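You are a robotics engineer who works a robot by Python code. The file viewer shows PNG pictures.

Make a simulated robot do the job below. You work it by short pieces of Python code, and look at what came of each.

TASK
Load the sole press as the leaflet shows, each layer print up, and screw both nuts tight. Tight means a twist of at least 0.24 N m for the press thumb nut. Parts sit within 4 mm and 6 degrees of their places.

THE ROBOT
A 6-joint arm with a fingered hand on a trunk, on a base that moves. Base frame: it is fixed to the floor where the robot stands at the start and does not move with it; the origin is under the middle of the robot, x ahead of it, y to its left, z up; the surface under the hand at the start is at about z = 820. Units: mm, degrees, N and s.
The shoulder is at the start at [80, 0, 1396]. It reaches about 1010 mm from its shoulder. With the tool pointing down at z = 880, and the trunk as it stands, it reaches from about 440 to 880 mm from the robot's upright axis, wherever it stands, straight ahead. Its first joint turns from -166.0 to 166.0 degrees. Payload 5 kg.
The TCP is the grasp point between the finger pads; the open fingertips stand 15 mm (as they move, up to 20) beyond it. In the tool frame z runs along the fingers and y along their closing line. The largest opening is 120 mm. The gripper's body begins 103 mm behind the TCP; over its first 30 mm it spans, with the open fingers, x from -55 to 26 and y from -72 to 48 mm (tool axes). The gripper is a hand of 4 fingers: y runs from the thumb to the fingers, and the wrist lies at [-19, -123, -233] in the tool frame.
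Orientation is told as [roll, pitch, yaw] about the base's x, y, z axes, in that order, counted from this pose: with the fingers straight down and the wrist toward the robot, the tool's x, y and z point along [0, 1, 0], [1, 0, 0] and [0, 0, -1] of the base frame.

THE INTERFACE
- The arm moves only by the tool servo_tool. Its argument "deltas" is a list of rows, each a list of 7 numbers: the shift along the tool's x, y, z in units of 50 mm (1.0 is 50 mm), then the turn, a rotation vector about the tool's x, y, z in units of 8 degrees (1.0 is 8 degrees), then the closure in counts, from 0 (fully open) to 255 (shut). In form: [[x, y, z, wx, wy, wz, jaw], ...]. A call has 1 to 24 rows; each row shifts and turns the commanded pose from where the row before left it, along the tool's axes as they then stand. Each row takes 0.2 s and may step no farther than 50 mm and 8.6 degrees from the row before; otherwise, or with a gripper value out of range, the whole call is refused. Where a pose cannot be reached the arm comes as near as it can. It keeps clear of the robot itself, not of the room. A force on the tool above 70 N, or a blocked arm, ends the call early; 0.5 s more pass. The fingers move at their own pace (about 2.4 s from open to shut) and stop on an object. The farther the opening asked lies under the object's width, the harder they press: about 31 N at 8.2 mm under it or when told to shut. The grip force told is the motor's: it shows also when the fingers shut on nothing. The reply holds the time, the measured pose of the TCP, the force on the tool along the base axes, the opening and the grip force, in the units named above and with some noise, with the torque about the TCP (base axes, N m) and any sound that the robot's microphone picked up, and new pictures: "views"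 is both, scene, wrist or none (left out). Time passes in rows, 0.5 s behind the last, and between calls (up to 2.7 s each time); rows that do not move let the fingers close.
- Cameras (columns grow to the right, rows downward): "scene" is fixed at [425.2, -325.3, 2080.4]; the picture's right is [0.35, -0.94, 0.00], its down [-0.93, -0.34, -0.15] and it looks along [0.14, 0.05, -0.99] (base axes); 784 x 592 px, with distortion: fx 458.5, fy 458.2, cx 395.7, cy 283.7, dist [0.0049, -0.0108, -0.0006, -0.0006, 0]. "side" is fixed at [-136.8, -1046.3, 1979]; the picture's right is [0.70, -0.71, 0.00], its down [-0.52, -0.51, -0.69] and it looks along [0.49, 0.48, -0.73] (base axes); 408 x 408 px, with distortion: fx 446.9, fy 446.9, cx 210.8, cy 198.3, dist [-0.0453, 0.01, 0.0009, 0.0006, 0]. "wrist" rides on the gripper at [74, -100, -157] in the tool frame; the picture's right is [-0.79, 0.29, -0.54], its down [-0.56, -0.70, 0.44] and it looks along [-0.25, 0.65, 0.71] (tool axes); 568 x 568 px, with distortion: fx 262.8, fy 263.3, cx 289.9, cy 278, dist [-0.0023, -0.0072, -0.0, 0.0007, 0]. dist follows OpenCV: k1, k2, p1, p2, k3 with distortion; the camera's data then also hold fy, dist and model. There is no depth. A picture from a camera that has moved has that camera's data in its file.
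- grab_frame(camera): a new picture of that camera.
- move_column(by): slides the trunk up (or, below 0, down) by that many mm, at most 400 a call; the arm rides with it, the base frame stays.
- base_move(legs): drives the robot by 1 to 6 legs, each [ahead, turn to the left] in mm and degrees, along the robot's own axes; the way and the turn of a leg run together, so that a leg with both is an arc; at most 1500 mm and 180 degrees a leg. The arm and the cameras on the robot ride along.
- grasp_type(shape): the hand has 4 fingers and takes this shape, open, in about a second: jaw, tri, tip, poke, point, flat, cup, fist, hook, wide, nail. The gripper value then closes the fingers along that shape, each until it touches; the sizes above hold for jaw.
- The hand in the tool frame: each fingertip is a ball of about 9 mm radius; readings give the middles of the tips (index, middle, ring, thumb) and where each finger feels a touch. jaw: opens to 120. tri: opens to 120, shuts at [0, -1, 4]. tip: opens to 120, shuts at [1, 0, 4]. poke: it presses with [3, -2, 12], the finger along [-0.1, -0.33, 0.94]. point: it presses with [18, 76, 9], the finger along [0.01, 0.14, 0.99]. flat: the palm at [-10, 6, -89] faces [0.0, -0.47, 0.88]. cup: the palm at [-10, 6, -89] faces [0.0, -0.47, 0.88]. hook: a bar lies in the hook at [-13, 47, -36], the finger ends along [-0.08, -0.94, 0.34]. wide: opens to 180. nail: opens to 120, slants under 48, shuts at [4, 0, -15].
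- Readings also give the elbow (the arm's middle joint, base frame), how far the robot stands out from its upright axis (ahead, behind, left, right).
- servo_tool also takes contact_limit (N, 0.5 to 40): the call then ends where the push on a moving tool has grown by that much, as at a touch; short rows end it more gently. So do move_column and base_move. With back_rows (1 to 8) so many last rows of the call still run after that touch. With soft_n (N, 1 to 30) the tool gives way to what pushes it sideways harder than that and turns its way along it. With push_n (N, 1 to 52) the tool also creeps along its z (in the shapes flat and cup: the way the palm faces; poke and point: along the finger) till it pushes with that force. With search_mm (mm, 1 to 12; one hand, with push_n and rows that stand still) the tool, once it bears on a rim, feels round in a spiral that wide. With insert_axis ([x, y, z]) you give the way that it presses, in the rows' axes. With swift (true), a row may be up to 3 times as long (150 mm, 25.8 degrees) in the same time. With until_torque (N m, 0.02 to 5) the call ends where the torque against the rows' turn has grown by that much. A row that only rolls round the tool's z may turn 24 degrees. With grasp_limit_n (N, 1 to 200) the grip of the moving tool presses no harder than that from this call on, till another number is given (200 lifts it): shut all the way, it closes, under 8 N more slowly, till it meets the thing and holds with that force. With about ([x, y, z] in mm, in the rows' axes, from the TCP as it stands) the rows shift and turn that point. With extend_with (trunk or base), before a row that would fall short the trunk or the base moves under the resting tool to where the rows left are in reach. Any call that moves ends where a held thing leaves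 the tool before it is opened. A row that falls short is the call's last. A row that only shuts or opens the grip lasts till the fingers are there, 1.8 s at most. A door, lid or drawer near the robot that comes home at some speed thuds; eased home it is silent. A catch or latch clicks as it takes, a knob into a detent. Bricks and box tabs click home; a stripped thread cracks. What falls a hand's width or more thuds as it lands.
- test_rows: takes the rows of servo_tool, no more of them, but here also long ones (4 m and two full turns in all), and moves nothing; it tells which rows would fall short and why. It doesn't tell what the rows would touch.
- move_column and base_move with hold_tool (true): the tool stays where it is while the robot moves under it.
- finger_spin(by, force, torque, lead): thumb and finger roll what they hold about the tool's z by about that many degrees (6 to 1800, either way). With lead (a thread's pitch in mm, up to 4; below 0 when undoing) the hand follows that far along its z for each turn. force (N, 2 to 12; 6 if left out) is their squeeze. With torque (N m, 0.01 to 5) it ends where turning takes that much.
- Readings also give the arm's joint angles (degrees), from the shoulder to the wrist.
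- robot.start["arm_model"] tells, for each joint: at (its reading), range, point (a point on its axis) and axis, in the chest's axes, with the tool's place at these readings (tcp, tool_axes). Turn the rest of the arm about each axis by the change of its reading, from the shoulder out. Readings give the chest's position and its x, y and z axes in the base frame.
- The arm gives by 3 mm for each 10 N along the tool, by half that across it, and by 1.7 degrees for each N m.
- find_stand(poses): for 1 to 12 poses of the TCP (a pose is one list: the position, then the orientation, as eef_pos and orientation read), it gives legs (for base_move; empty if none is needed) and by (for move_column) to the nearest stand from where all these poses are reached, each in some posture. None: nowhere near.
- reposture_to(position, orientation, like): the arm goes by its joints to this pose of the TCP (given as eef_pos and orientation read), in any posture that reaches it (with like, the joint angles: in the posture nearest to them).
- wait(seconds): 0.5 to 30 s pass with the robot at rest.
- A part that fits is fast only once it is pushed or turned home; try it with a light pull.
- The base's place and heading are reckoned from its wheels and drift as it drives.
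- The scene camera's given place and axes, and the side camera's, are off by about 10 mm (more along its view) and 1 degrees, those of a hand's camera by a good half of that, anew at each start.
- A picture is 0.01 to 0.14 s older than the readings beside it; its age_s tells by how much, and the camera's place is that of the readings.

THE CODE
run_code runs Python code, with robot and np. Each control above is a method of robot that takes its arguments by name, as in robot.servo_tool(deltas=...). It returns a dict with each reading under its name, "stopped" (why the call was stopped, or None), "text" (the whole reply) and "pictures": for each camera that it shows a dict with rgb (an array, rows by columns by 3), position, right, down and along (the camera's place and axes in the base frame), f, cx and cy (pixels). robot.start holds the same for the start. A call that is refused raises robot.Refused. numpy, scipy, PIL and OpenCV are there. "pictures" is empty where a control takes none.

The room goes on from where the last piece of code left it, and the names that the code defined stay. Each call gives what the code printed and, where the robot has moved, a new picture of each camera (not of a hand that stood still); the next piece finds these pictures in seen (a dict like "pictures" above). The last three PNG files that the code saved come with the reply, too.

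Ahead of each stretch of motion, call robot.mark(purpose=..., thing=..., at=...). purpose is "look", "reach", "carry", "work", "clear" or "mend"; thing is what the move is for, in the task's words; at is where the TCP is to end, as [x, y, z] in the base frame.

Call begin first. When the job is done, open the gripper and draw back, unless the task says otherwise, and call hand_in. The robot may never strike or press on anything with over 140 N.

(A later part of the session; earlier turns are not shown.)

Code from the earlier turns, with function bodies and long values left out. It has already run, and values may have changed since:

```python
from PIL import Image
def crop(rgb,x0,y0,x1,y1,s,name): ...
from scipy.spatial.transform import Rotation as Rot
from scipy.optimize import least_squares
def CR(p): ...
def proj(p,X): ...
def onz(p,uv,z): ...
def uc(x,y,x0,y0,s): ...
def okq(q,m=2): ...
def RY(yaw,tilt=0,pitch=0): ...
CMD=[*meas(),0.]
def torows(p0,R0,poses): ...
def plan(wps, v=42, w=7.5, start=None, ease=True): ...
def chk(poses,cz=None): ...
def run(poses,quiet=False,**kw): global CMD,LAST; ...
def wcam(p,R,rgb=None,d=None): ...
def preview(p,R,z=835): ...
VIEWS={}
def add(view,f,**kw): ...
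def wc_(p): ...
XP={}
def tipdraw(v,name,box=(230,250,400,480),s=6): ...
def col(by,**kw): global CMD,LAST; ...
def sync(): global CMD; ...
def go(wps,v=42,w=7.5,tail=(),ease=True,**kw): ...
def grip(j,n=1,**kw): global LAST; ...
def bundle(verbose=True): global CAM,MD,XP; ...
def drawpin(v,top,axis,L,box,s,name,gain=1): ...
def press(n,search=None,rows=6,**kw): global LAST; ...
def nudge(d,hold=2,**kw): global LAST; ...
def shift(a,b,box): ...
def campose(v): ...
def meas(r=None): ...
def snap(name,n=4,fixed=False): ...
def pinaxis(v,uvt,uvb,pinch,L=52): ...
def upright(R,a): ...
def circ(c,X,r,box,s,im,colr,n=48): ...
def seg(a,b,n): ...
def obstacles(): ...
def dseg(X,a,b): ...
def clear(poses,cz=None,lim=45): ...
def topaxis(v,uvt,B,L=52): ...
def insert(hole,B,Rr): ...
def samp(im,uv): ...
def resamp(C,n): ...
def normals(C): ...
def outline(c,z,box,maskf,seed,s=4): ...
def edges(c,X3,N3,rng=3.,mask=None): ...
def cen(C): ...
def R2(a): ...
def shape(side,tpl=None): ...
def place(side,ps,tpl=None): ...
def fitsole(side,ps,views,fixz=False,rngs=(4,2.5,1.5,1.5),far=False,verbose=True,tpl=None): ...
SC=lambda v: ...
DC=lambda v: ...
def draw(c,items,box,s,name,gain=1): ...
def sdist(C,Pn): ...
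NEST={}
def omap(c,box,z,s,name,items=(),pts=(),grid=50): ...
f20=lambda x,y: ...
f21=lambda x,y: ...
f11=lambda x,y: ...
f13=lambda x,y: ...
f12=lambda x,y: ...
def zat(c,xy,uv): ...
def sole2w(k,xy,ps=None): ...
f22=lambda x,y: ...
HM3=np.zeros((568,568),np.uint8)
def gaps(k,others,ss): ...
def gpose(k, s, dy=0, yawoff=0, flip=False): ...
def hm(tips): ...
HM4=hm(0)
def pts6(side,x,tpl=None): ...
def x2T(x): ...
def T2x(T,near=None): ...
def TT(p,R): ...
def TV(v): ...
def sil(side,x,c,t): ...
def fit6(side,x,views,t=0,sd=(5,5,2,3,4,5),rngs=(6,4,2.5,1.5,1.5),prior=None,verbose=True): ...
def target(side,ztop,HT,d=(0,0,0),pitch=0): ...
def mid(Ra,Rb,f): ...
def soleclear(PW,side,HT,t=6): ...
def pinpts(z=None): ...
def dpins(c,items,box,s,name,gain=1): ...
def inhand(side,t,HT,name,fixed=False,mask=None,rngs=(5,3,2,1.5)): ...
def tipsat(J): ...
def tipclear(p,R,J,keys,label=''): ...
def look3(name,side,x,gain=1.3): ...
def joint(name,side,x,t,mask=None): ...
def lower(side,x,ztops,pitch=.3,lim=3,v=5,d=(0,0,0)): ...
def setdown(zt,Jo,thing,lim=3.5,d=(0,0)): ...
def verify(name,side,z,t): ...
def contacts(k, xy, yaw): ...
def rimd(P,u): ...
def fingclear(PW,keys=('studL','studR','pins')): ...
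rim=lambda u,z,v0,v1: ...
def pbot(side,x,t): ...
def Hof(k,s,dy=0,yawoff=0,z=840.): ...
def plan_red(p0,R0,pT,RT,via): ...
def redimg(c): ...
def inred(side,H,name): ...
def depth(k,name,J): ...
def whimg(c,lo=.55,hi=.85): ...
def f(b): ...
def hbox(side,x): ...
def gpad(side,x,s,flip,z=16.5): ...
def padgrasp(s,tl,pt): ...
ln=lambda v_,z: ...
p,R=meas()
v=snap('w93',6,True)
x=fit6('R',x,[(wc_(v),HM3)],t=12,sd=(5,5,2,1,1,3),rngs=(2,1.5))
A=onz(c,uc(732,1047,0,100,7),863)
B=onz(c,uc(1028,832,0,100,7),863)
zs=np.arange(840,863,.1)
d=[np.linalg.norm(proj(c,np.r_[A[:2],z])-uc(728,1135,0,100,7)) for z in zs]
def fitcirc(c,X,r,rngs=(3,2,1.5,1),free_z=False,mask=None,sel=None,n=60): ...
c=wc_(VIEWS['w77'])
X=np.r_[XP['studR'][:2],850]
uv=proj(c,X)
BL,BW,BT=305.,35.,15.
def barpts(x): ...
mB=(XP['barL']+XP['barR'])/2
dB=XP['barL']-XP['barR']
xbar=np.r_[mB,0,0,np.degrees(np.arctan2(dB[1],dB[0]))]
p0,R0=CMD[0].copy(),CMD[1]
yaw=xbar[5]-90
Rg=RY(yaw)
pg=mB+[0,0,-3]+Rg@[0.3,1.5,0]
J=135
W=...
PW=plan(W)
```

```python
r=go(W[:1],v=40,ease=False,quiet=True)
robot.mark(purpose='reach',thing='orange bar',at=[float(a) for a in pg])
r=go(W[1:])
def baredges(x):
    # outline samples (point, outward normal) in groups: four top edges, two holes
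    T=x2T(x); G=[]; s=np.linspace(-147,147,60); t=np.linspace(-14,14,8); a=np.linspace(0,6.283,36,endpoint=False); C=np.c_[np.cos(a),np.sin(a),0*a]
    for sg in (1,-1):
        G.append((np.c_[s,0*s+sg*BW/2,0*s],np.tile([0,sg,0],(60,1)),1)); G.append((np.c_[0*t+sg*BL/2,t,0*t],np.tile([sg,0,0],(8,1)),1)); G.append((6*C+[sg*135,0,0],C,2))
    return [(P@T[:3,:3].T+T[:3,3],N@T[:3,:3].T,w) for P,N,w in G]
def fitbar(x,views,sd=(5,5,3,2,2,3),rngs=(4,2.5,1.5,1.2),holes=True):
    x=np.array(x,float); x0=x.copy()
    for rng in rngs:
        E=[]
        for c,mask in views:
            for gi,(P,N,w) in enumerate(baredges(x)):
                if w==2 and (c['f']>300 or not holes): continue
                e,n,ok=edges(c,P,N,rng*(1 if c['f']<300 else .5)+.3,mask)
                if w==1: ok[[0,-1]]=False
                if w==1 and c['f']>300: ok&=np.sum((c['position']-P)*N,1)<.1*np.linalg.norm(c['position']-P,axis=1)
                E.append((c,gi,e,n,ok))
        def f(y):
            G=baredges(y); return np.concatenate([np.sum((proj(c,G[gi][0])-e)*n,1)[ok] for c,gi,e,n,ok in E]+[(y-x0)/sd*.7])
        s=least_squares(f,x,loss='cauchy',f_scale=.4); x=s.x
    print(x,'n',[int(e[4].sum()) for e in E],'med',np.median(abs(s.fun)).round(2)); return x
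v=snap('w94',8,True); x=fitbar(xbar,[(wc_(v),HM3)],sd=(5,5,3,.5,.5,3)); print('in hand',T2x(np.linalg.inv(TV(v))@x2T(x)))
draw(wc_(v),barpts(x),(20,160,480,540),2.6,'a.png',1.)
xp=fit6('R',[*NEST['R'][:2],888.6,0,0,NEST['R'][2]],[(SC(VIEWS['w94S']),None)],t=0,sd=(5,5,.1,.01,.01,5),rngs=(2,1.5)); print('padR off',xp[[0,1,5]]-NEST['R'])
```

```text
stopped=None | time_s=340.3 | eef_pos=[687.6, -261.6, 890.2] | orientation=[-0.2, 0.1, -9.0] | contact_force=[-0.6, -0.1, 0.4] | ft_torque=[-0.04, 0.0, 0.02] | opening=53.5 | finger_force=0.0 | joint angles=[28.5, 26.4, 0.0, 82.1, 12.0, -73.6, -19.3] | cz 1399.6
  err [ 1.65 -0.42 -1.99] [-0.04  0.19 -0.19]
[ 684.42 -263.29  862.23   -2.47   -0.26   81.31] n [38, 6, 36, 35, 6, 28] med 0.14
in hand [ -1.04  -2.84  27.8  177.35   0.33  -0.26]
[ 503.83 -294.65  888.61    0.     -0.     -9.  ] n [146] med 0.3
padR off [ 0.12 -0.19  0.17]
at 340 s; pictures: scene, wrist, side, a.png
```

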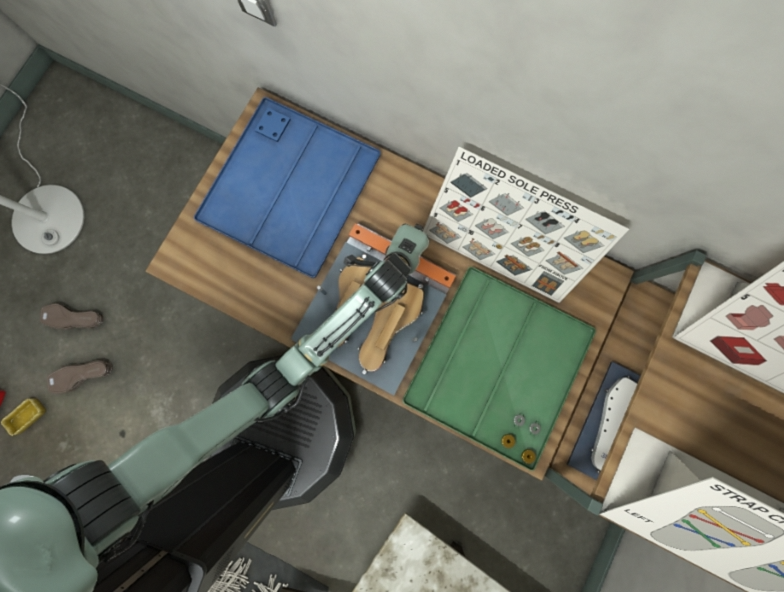

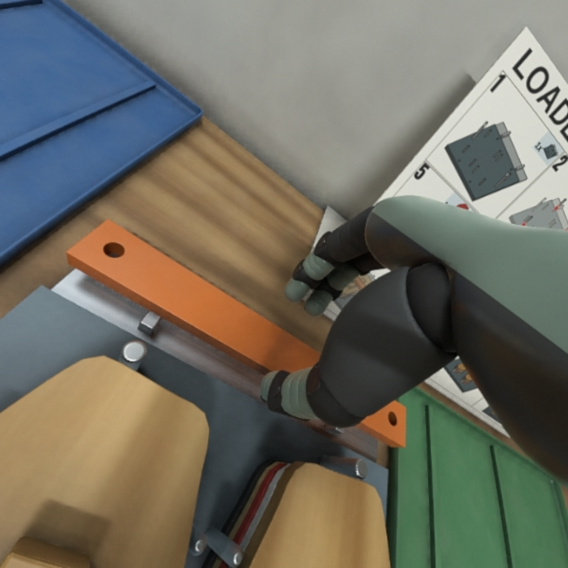

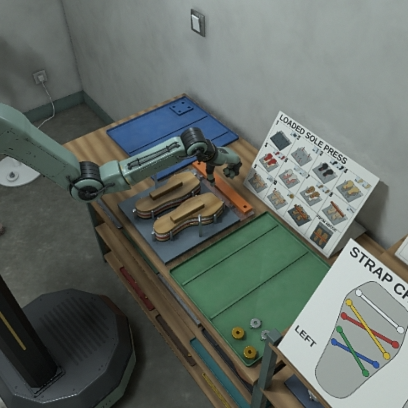

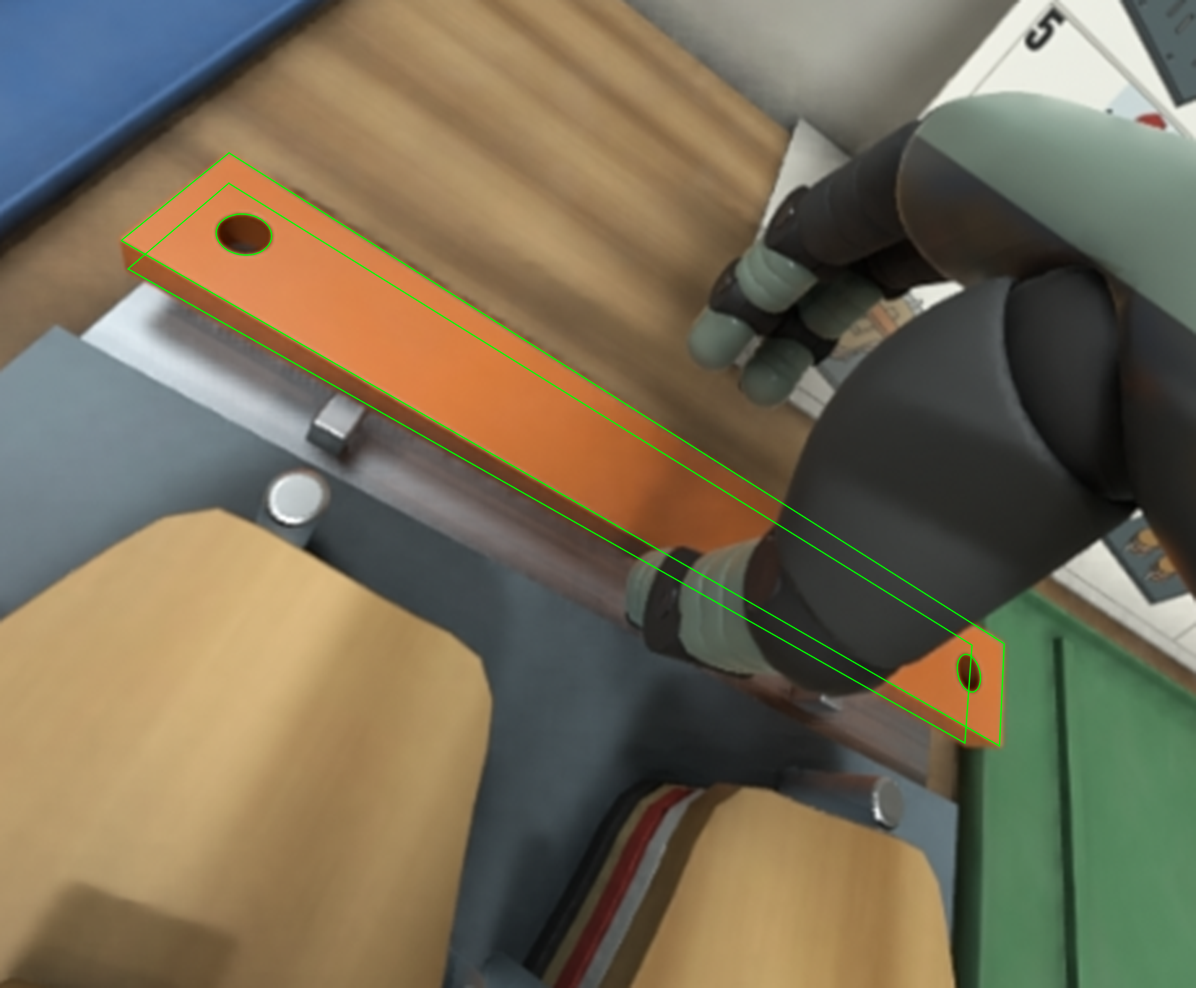

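```python
def calbar(v,x,mask):
    global BL,BW
    c=wc_(v); y=np.r_[x[:3],x[5],BL,BW]
    def G(y):
        global BL,BW
        BL,BW=y[4],y[5]; return baredges(np.r_[y[:3],0,0,y[3]])
    for rng in (2.5,1.5,1.2):
        E=[edges(c,P,N,rng,mask) for P,N,w in G(y)]
        for (P,N,w),e in zip(G(y),E):
            if w==1: e[2][[0,-1]]=False
        s=least_squares(lambda y:np.concatenate([np.sum((proj(c,g[0])-e)*n,1)[ok] for g,(e,n,ok) in zip(G(y),E)]),y,loss='cauchy',f_scale=.4); y=s.x
    G(y); print(y,np.median(abs(s.fun)).round(2)); return np.r_[y[:3],0,0,y[3]]
x=calbar(v,x,HM3); H=np.linalg.inv(TV(v))@x2T(x); print(T2x(H))
r=col(-(H[2,3]+2.8)); print(r.get('touch'))
v=snap('w95',8,False); x=fitbar(x,[(wc_(v),HM3)],sd=(5,5,3,.3,.5,3)); HT=np.linalg.inv(TV(v))@x2T(x); print('in hand',T2x(HT))
if -5.5<HT[2,3]<-0.5:
    r=grip(255,2,grasp_limit_n=30)
    robot.mark(purpose='carry',thing='orange bar',at=[501.,-234.5,919.])
    r=col(22); print(r.get('touch'),r['fingertips'])
    v=snap('w96',8,False); x=fitbar(T2x(TV(v)@HT),[(wc_(v),HM4)],sd=(5,5,3,3,3,3),rngs=(6,4,2.5,1.5,1.2)); HT=np.linalg.inv(TV(v))@x2T(x); print('in hand',T2x(HT))
    draw(wc_(v),barpts(x),(0,160,480,540),2.5,'a.png',1.)
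```

```text
[ 684.75 -263.05  861.78   81.19  305.78   35.92] 0.1
[ -0.74  -2.54  28.24 179.82   0.07  -0.13]
stopped=None | time_s=341.3 | eef_pos=[686.6, -263.2, 859.9] | orientation=[-0.2, 0.0, -9.1] | contact_force=[0.2, -0.2, -0.1] | ft_torque=[-0.01, 0.02, 0.03] | opening=53.5 | finger_force=0.0 | joint angles=[28.5, 26.3, 0.0, 82.1, 11.9, -73.5, -19.2] | cz 1369.8
  err [ 1.25 -0.56 -0.67]
None
[ 684.24 -263.23  862.28   -0.01    0.01   81.26] n [42, 6, 36, 34, 6, 36] med 0.1
in hand [  -0.84   -2.74   -1.98 -179.99    0.16   -0.27]
stopped=None | time_s=343.0 | eef_pos=[685.6, -261.1, 860.5] | orientation=[-0.2, 0.0, -9.1] | contact_force=[-1.0, 1.4, 0.8] | ft_torque=[-0.01, -0.06, 0.02] | opening=27.6 | finger_force=30.3 | joint angles=[28.5, 26.2, 0.0, 82.2, 11.9, -73.4, -19.2] | cz 1369.8
  tips [[11.3, 20.7, 5.1], [-11.0, 22.0, 4.1], [-33.1, -8.5, -70.6], [0.7, -27.2, 3.2]] {'touch': [[10.7, 14.8, 5.1], [-11.6, 15.7, 3.7], None, [0.3, -21.2, 2.8]]}
stopped=None | time_s=344.0 | eef_pos=[687.5, -262.9, 880.4] | orientation=[-0.2, 0.1, -9.1] | contact_force=[0.5, 0.1, -4.6] | ft_torque=[0.01, -0.03, 0.01] | opening=24.4 | finger_force=29.8 | joint angles=[28.5, 26.2, 0.0, 82.2, 11.9, -73.5, -19.2] | cz 1392.6
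  err [ 1.67  0.8  -2.59]
[[10.5, 15.5, 4.8], [-11.1, 16.1, 4.4], None, [0.4, -20.2, 3.4]] [[11.3, 20.7, 5.1], [-10.9, 21.6, 4.5], [-33.6, -6.0, -78.4], [0.7, -27.2, 3.2]]
[ 684.81 -262.15  883.2     0.7    -0.44   81.66] n [39, 6, 34, 35, 6, 36] med 0.1
in hand [  -1.1    -2.55   -2.81 -179.44    0.49   -0.68]
at 344 s; pictures: scene, wrist, side, a.png
```

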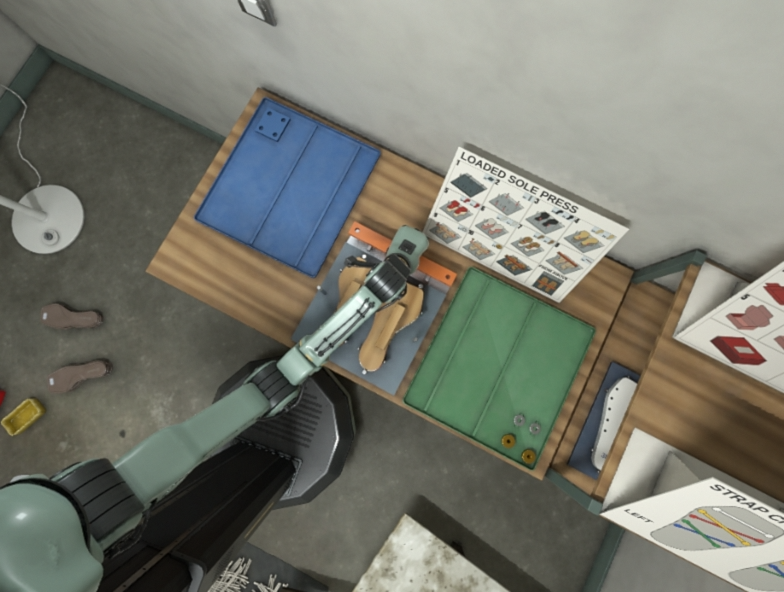

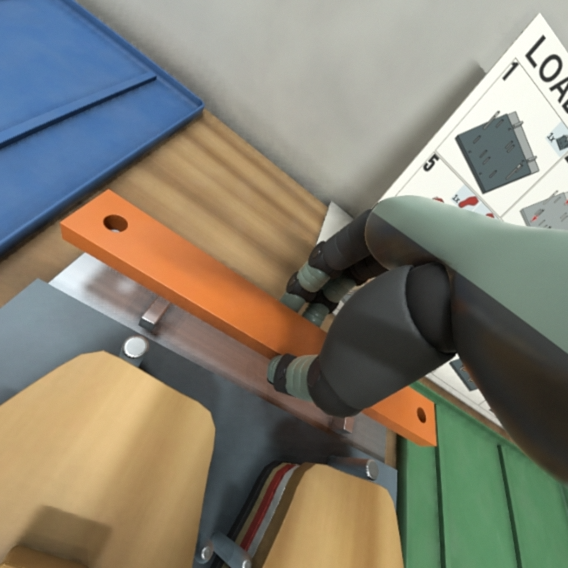

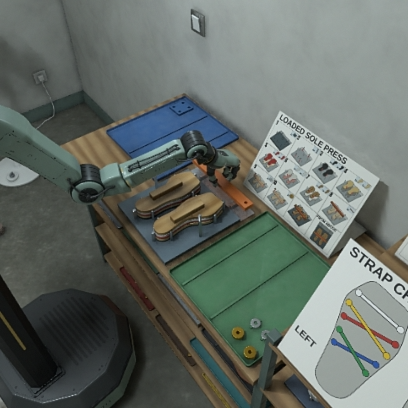

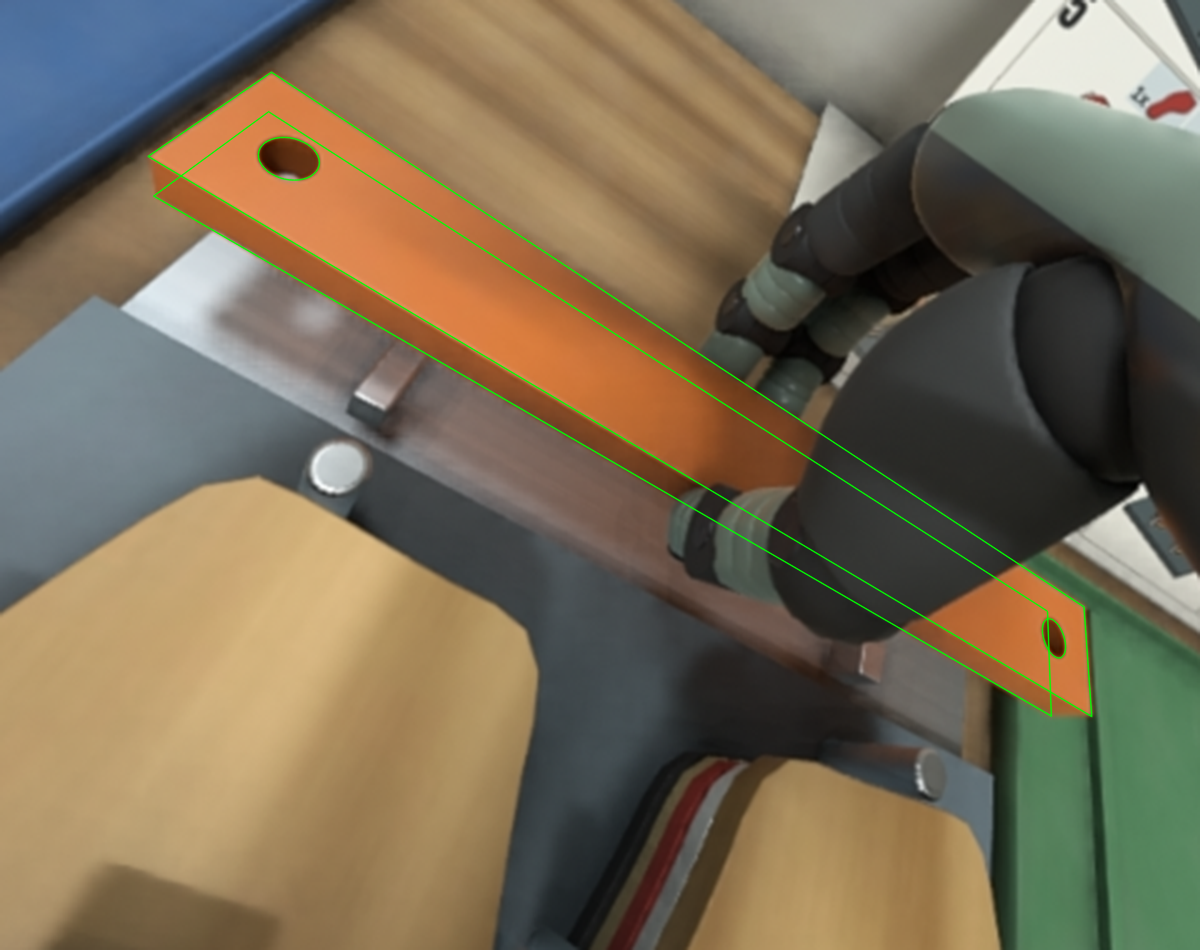

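```python
mS=(XP['studL']+XP['studR'])/2; dS=XP['studL']-XP['studR']; yS=np.degrees(np.arctan2(dS[1],dS[0])); print(mS,yS)
def bart(ztop,H,d=(0,0,0)):
    T=x2T([mS[0]+d[0],mS[1]+d[1],ztop,0,0,yS+d[2]])@np.linalg.inv(H); return T[:3,3],T[:3,:3]
sync(); p0,R0=CMD[0].copy(),CMD[1]; pT,RT=bart(966,HT)
W=[(p0+[-12,2,58],R0,255),([590,-248,975],mid(R0,RT,.6),255),(pT+[14,-2,9],RT,255),(pT,RT,255)]
PW=plan(W,v=26); chk(PW); clear(PW); print([np.round(p,0).tolist() for p,_,_ in PW])
r=run(PW); print(r.get('touch'))
v=snap('w97',10,True); x=fitbar(T2x(TV(v)@HT),[(wc_(v),HM4)],sd=(5,5,3,3,3,3),rngs=(3,2.5,1.5,1.2)); HT=np.linalg.inv(TV(v))@x2T(x); print('in hand',T2x(HT),'off',x[:2]-mS[:2],x[5]-yS)
xs=fitbar(x,[(SC(VIEWS['w97S']),None)],sd=(5,5,.01,.01,.01,3),rngs=(3,2,2)); print('scene off',xs[:2]-mS[:2],xs[5]-yS)
def studlines(c,k,z0=842.7,z1=943.6,r=5.):
    X=XP[k][:2]; d=X-c['position'][:2]; n=np.array([-d[1],d[0]])/np.linalg.norm(d); z=np.linspace(z0,z1,30)
    return [(np.c_[np.tile(X+sg*r*n,(30,1)),z],np.tile(np.r_[sg*n,0],(30,1))) for sg in (1,-1)]
c=wc_(v); dpins(c,barpts(x)+[P for k in ('studL','studR') for P,N in studlines(c,k)],(30,160,480,540),2.7,'a.png',1.1)
dpins(SC(VIEWS['w97S']),barpts(xs)[:1],(295,260,445,380),8,'b.png',1.)
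```

```text
[ 500.68 -234.38  943.6 ] 81.25350638955794
11 rows; q min [ 29.   8.   0.  84.  12. -98. -21.] max [ 38.  27.   0. 124.  17. -75. -17.]
clearance {}
[[687.0, -261.0, 894.0], [683.0, -261.0, 919.0], [673.0, -259.0, 942.0], [654.0, -257.0, 957.0], [631.0, -254.0, 967.0], [608.0, -250.0, 973.0], [583.0, -247.0, 975.0], [558.0, -243.0, 975.0], [534.0, -238.0, 973.0], [510.0, -235.0, 969.0], [503.0, -234.0, 963.0]]
stopped=None | time_s=346.7 | eef_pos=[502.0, -233.6, 963.9] | orientation=[-0.7, -0.5, -9.2] | contact_force=[0.6, 0.4, -4.6] | ft_torque=[0.04, 0.0, 0.01] | opening=24.4 | finger_force=29.8 | joint angles=[37.9, 8.3, 0.0, 124.3, 16.7, -97.9, -21.3] | cz 1392.7
  err [-2.27  0.65  1.06] [-0.14 -0.11  0.16]
[[11.8, 16.5, 4.4], [-11.0, 16.3, 4.6], None, [-0.3, -19.9, 3.2]]
[ 498.48 -233.6   966.86   -0.24    0.19   81.59] n [39, 6, 36, 35, 6, 36] med 0.11
in hand [  -0.95   -2.51   -2.61 -179.54    0.42   -0.85] off [-2.2   0.78] 0.33179830331501137
[ 499.16 -233.78  966.86   -0.24    0.19   81.58] n [48, 6, 41, 6] med 0.17
scene off [-1.51  0.6 ] 0.3244043435007882
at 347 s; pictures: scene, wrist, side, a.png, b.png
```

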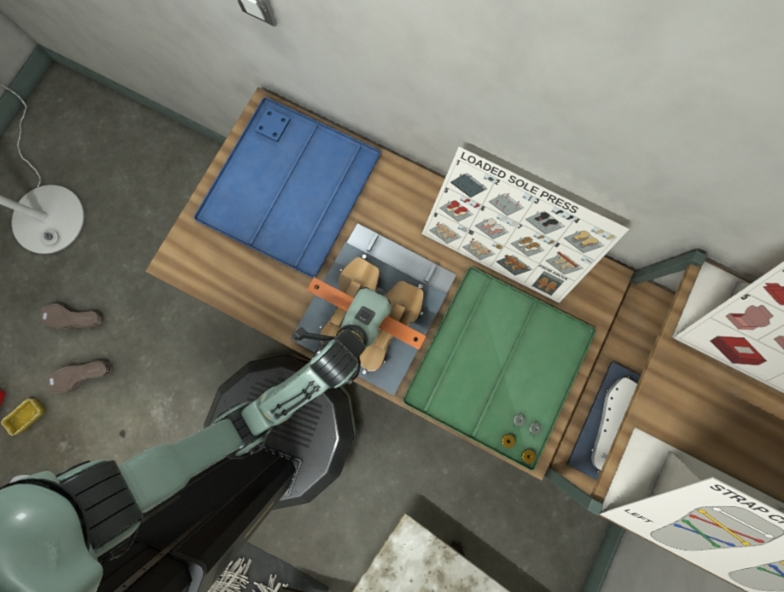

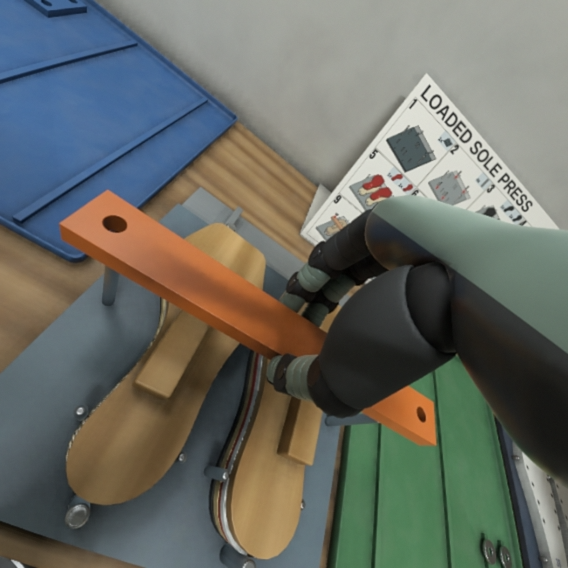

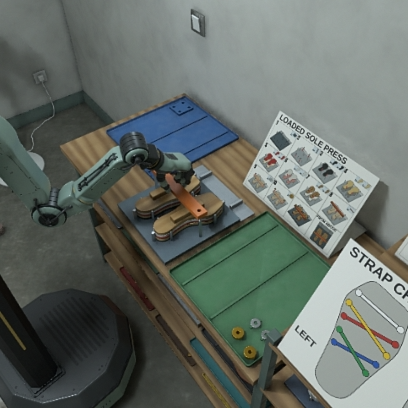

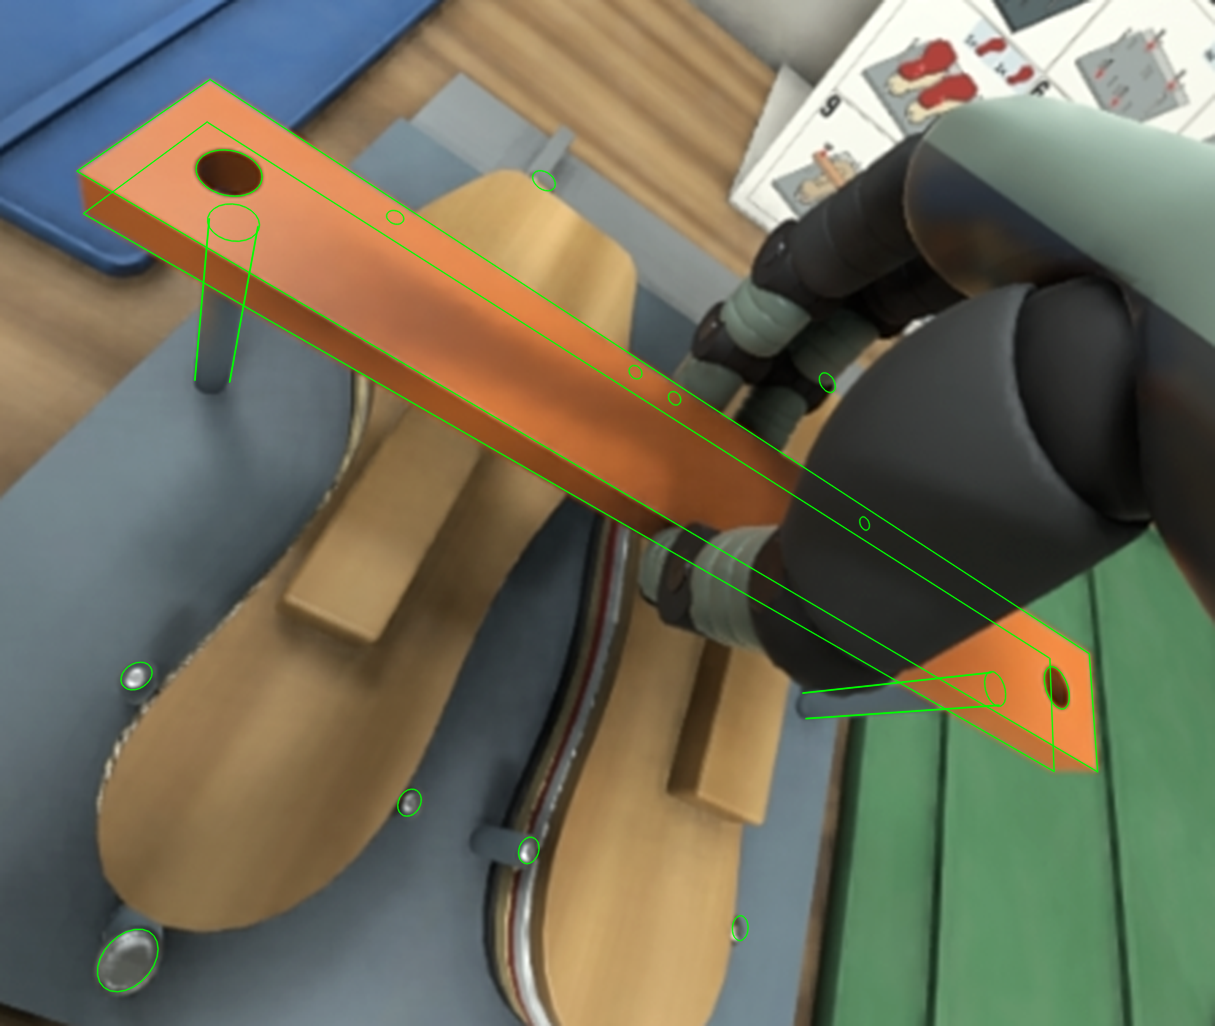

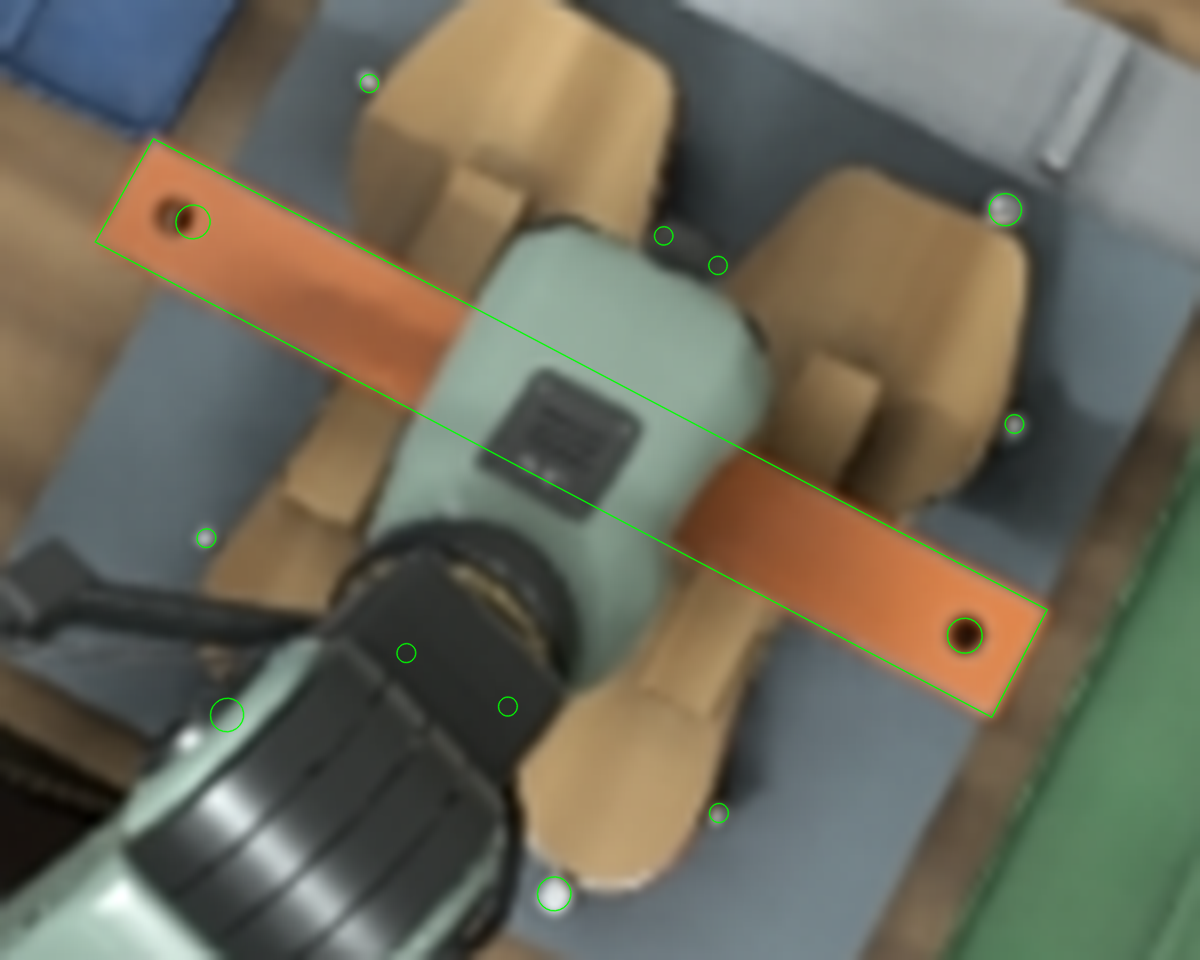

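```python
xb=(x+xs)/2; H=np.linalg.inv(TV(v))@x2T(xb); sync(); CMD[0],CMD[1]=v['eef'].copy(),v['R']
pT,RT=bart(961.8,H); r=run([((CMD[0]+pT)/2+(pT-CMD[0])*[.5,.5,0],RT,255),(pT,RT,255)],contact_limit=3)
def barnow(name,H):
    v=snap(name,10,True); x=fitbar(T2x(TV(v)@H),[(wc_(v),HM4)],sd=(5,5,3,3,3,3),rngs=(3,2.5,1.5,1.2)); H=np.linalg.inv(TV(v))@x2T(x); print('in hand',T2x(H),'off',x[:2]-mS[:2],round(x[5]-yS,2))
    xs=fitbar(x,[(SC(VIEWS[name+'S']),None)],sd=(5,5,.01,.01,.01,3),rngs=(3,2,2)); print('scene off',xs[:2]-mS[:2],round(xs[5]-yS,2)); return v,x,xs,H
v,x,xs,HT=barnow('w98',HT)
c=wc_(v); dpins(c,[P for k in ('studL','studR') for P,N in studlines(c,k)],(50,240,400,550),3.5,'a.png',1.2)
```

```text
stopped=None | time_s=347.6 | eef_pos=[503.5, -234.5, 959.2] | orientation=[-0.6, -0.6, -9.9] | contact_force=[0.2, 0.3, -3.9] | ft_torque=[-0.01, 0.02, 0.02] | opening=24.4 | finger_force=29.9 | joint angles=[37.7, 8.2, 0.0, 123.4, 16.3, -97.0, -21.1] | cz 1392.2
  err [ 1.85 -2.33  0.15] [-0.33 -0.15 -0.08]
[ 502.19 -236.59  961.93   -0.24    0.31   81.17] n [39, 6, 36, 35, 6, 36] med 0.11
in hand [  -0.94   -2.5    -2.59 -179.59    0.42   -0.84] off [ 1.51 -2.21] -0.08
[ 501.74 -235.27  961.93   -0.24    0.31   81.09] n [47, 6, 42, 6] med 0.15
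scene off [ 1.06 -0.89] -0.17
at 348 s; pictures: scene, wrist, side, a.png
```

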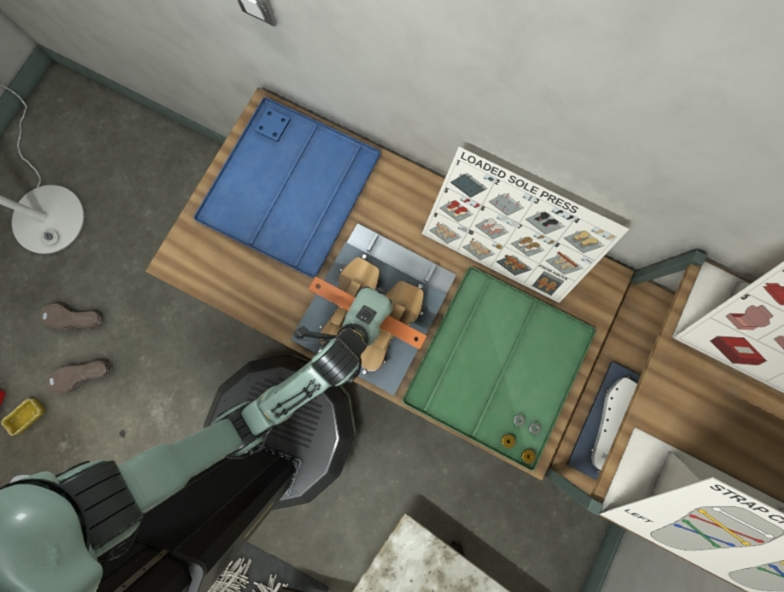

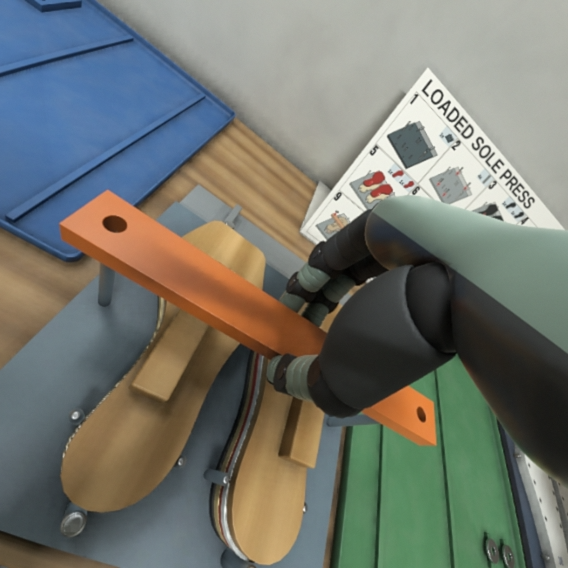

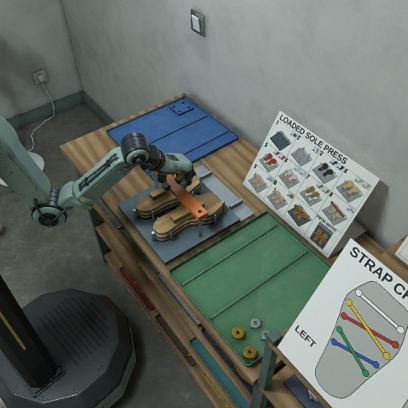

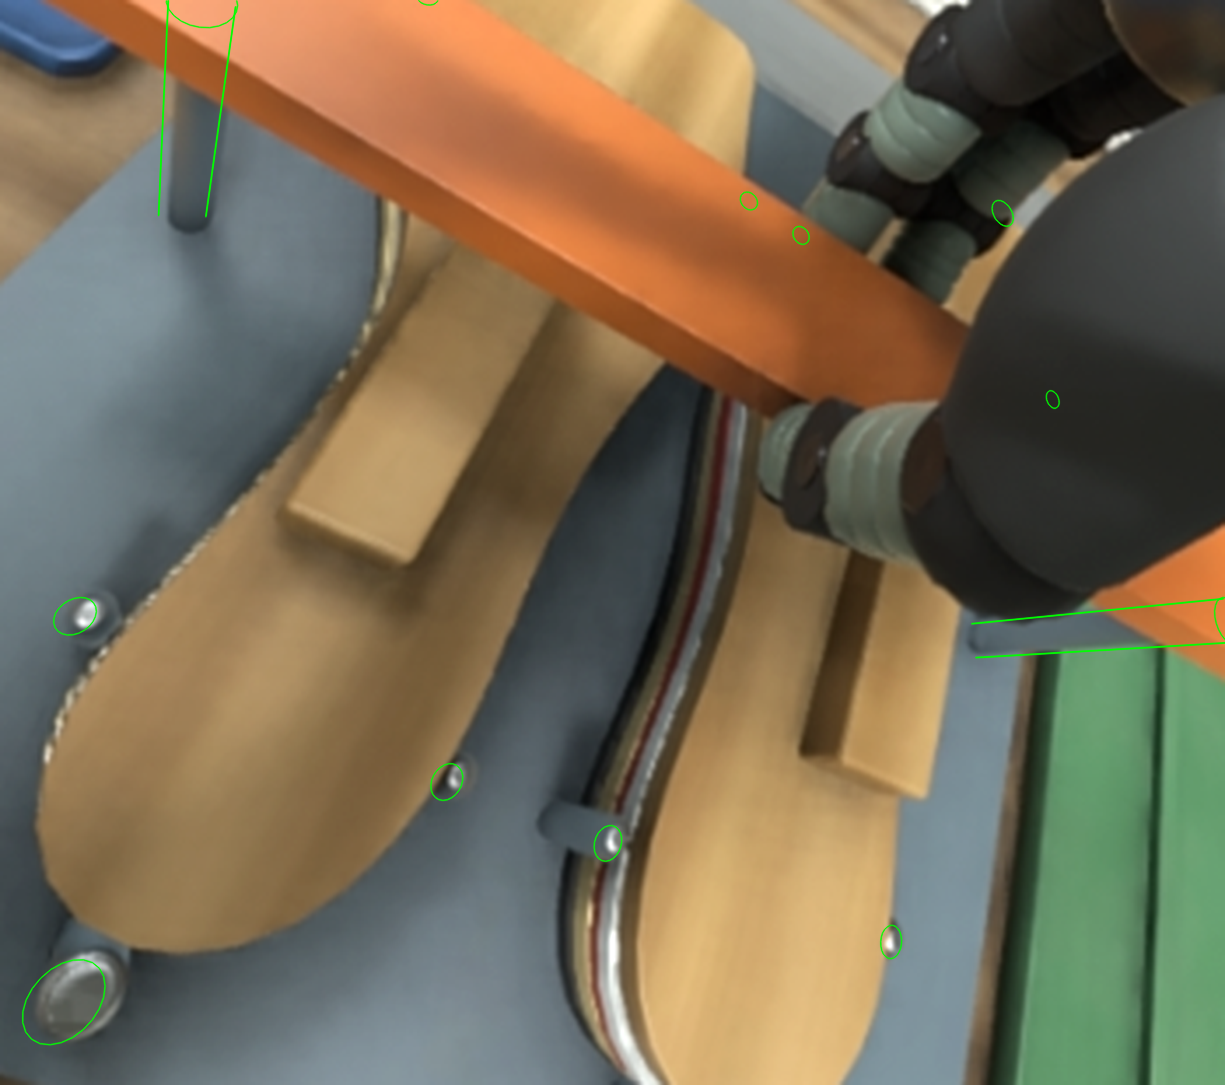

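```python
sync(); p,R=CMD[0].copy(),CMD[1]; R1=Rot.from_euler('z',.12,degrees=True).as_matrix()@R; d=np.array([-.85,.75,0])
r=run([(p+d+[0,0,-1.5],R1,255),(p+d+[0,0,-3.5],R1,255),(p+d+[0,0,-6],R1,255),(p+d+[0,0,-9],R1,255)],contact_limit=4); print(r.get('touch'))
v,x,xs,HT=barnow('w99',HT)
```

```text
stopped=None | time_s=349.0 | eef_pos=[504.0, -234.3, 950.4] | orientation=[-0.6, -0.6, -9.9] | contact_force=[-0.6, -0.2, -5.2] | ft_torque=[0.01, -0.04, 0.02] | opening=24.4 | finger_force=29.9 | joint angles=[37.7, 7.4, 0.0, 122.7, 16.2, -95.4, -21.5] | cz 1392.2
  err [ 0.51 -0.17  0.31] [ 0.11  0.01 -0.2 ]
[[10.2, 15.9, 5.0], [-10.9, 16.0, 4.6], None, [-0.9, -19.4, 2.9]]
[ 501.82 -236.03  953.24   -0.16    0.19   81.1 ] n [39, 6, 36, 35, 6, 36] med 0.12
in hand [  -0.96   -2.52   -2.59 -179.53    0.43   -0.85] off [ 1.14 -1.65] -0.15
[ 501.65 -234.83  953.24   -0.16    0.19   81.16] n [48, 6, 42, 6] med 0.13
scene off [ 0.97 -0.45] -0.1
at 349 s; pictures: scene, wrist, side
```

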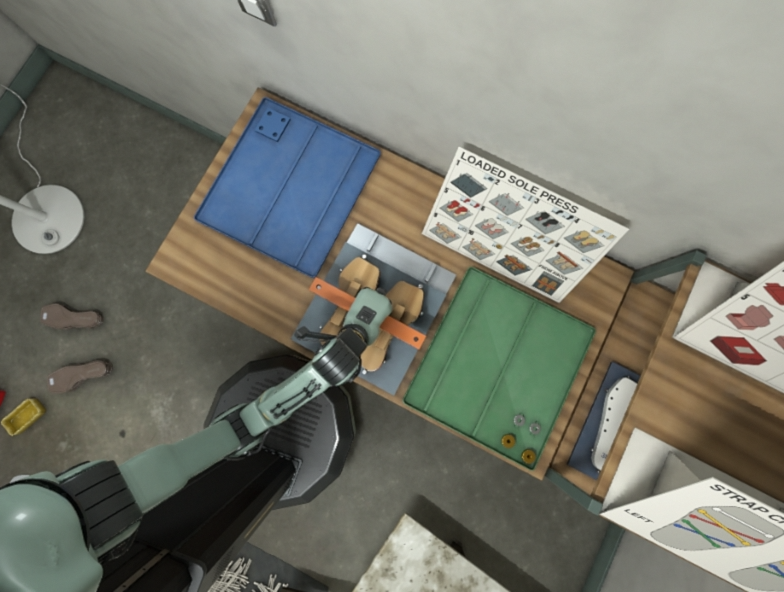

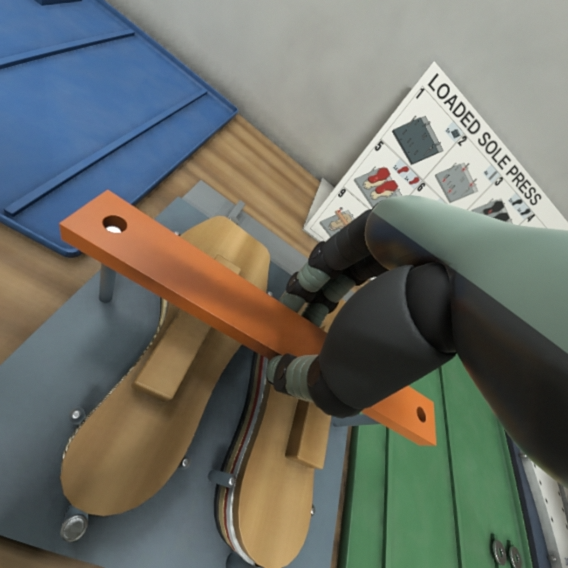

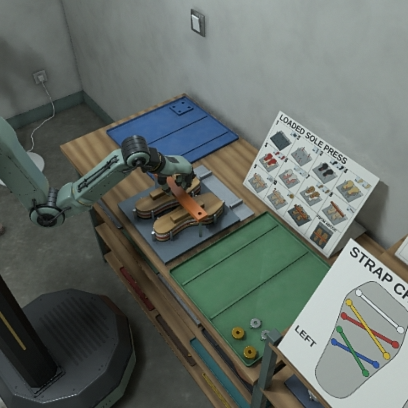

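```python
r=col(-33,contact_limit=7); print(r.get('touch'))
v,x,xs,HT=barnow('w100',HT)
draw(wc_(v),barpts(x),(30,160,480,540),2.6,'a.png',1.1)
```

```text
stopped=the force on the tool changed by as much as was asked; the commanded pose is now the measured one | time_s=351.4 | eef_pos=[503.5, -234.4, 927.1] | orientation=[-0.5, -0.5, -9.8] | contact_force=[1.2, -0.8, -1.6] | ft_torque=[0.1, -0.01, 0.0] | opening=24.5 | finger_force=30.3 | joint angles=[37.8, 7.6, 0.0, 122.6, 16.4, -95.7, -21.4] | cz 1367.5
  err [-0.15  1.4  10.12]
[[11.1, 16.0, 5.0], [-11.6, 16.2, 4.8], None, [0.0, -19.7, 3.8]]
[ 498.32 -238.05  933.56    1.82   -2.64   80.8 ] n [38, 0, 18, 36, 1, 23] med 0.15
in hand [  -4.98   -4.7    -6.1  -177.7     3.     -0.44] off [-2.36 -3.67] -0.45
[ 501.45 -235.14  933.56    1.82   -2.64   81.12] n [49, 6, 42, 6] med 0.15
scene off [ 0.77 -0.76] -0.13
at 351 s; pictures: scene, wrist, side, a.png
```

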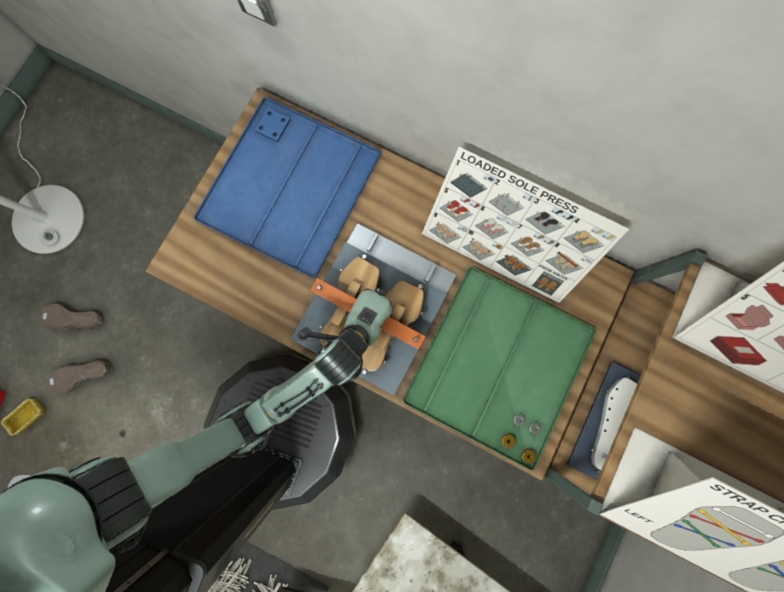

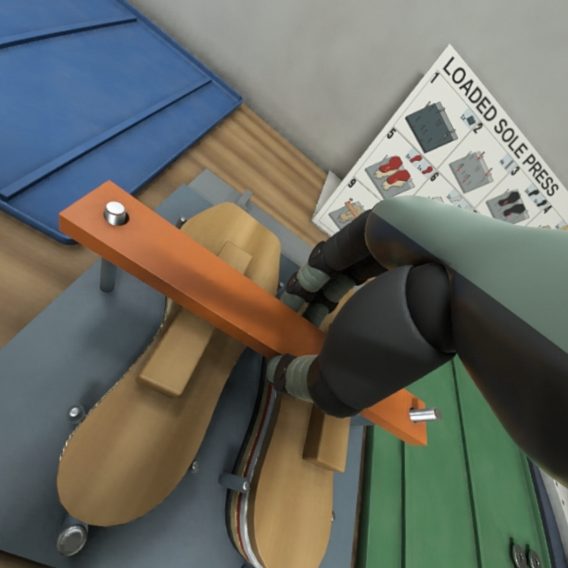

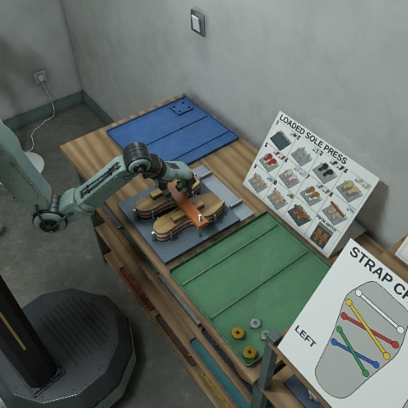

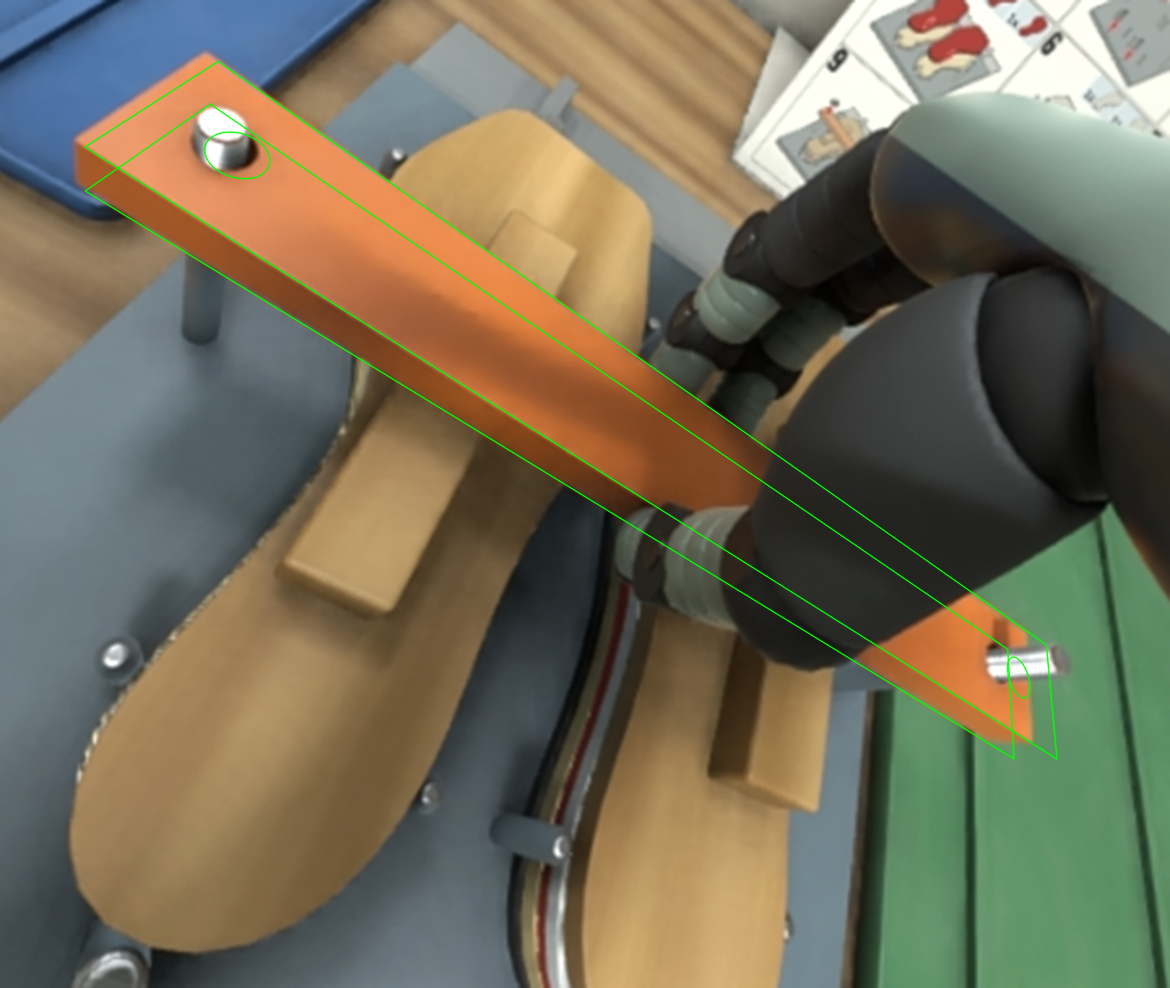

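```python
x0=T2x(TV(v)@x2T([-0.96,-2.52,-2.59,-179.53,3.8,-0.85])); x=fitbar(x0,[(wc_(v),HM4)],sd=(3,3,3,2,3,3),rngs=(3,2.5,1.5,1.2),holes=False); HT=np.linalg.inv(TV(v))@x2T(x); print(T2x(HT))
T=x2T(x); print('holes top',T[:3,:3]@[135,0,0]+T[:3,3],T[:3,:3]@[-135,0,0]+T[:3,3],'studs',XP['studL'],XP['studR'])
c=wc_(v); a=np.array(draw(c,barpts(x),(85,185,145,245),10,'a.png',1.) or Image.open('a.png')); b=np.array(draw(c,barpts(x),(390,385,450,445),10,'a.png',1.) or Image.open('a.png'))
a2=np.array(crop(v['rgb'],85,185,145,245,10,'a.png')); b2=np.array(crop(v['rgb'],390,385,450,445,10,'a.png'))
Image.fromarray(np.vstack([np.hstack([a,b]),np.hstack([a2,b2])])).save('a.png')
crop(VIEWS['w100D']['rgb'],130,165,230,245,11,'b.png')
```

```text
[ 501.05 -234.61  930.12    0.08   -3.24   81.13] n [38, 6, 35, 5] med 0.07
[  -1.11   -2.61   -2.67 -179.43    3.61   -0.76]
holes top [ 521.84 -101.44  937.76] [ 480.26 -367.78  922.48] studs [ 521.2  -100.97  943.58] [ 480.15 -367.78  943.63]
at 351 s; pictures: a.png, b.png
```

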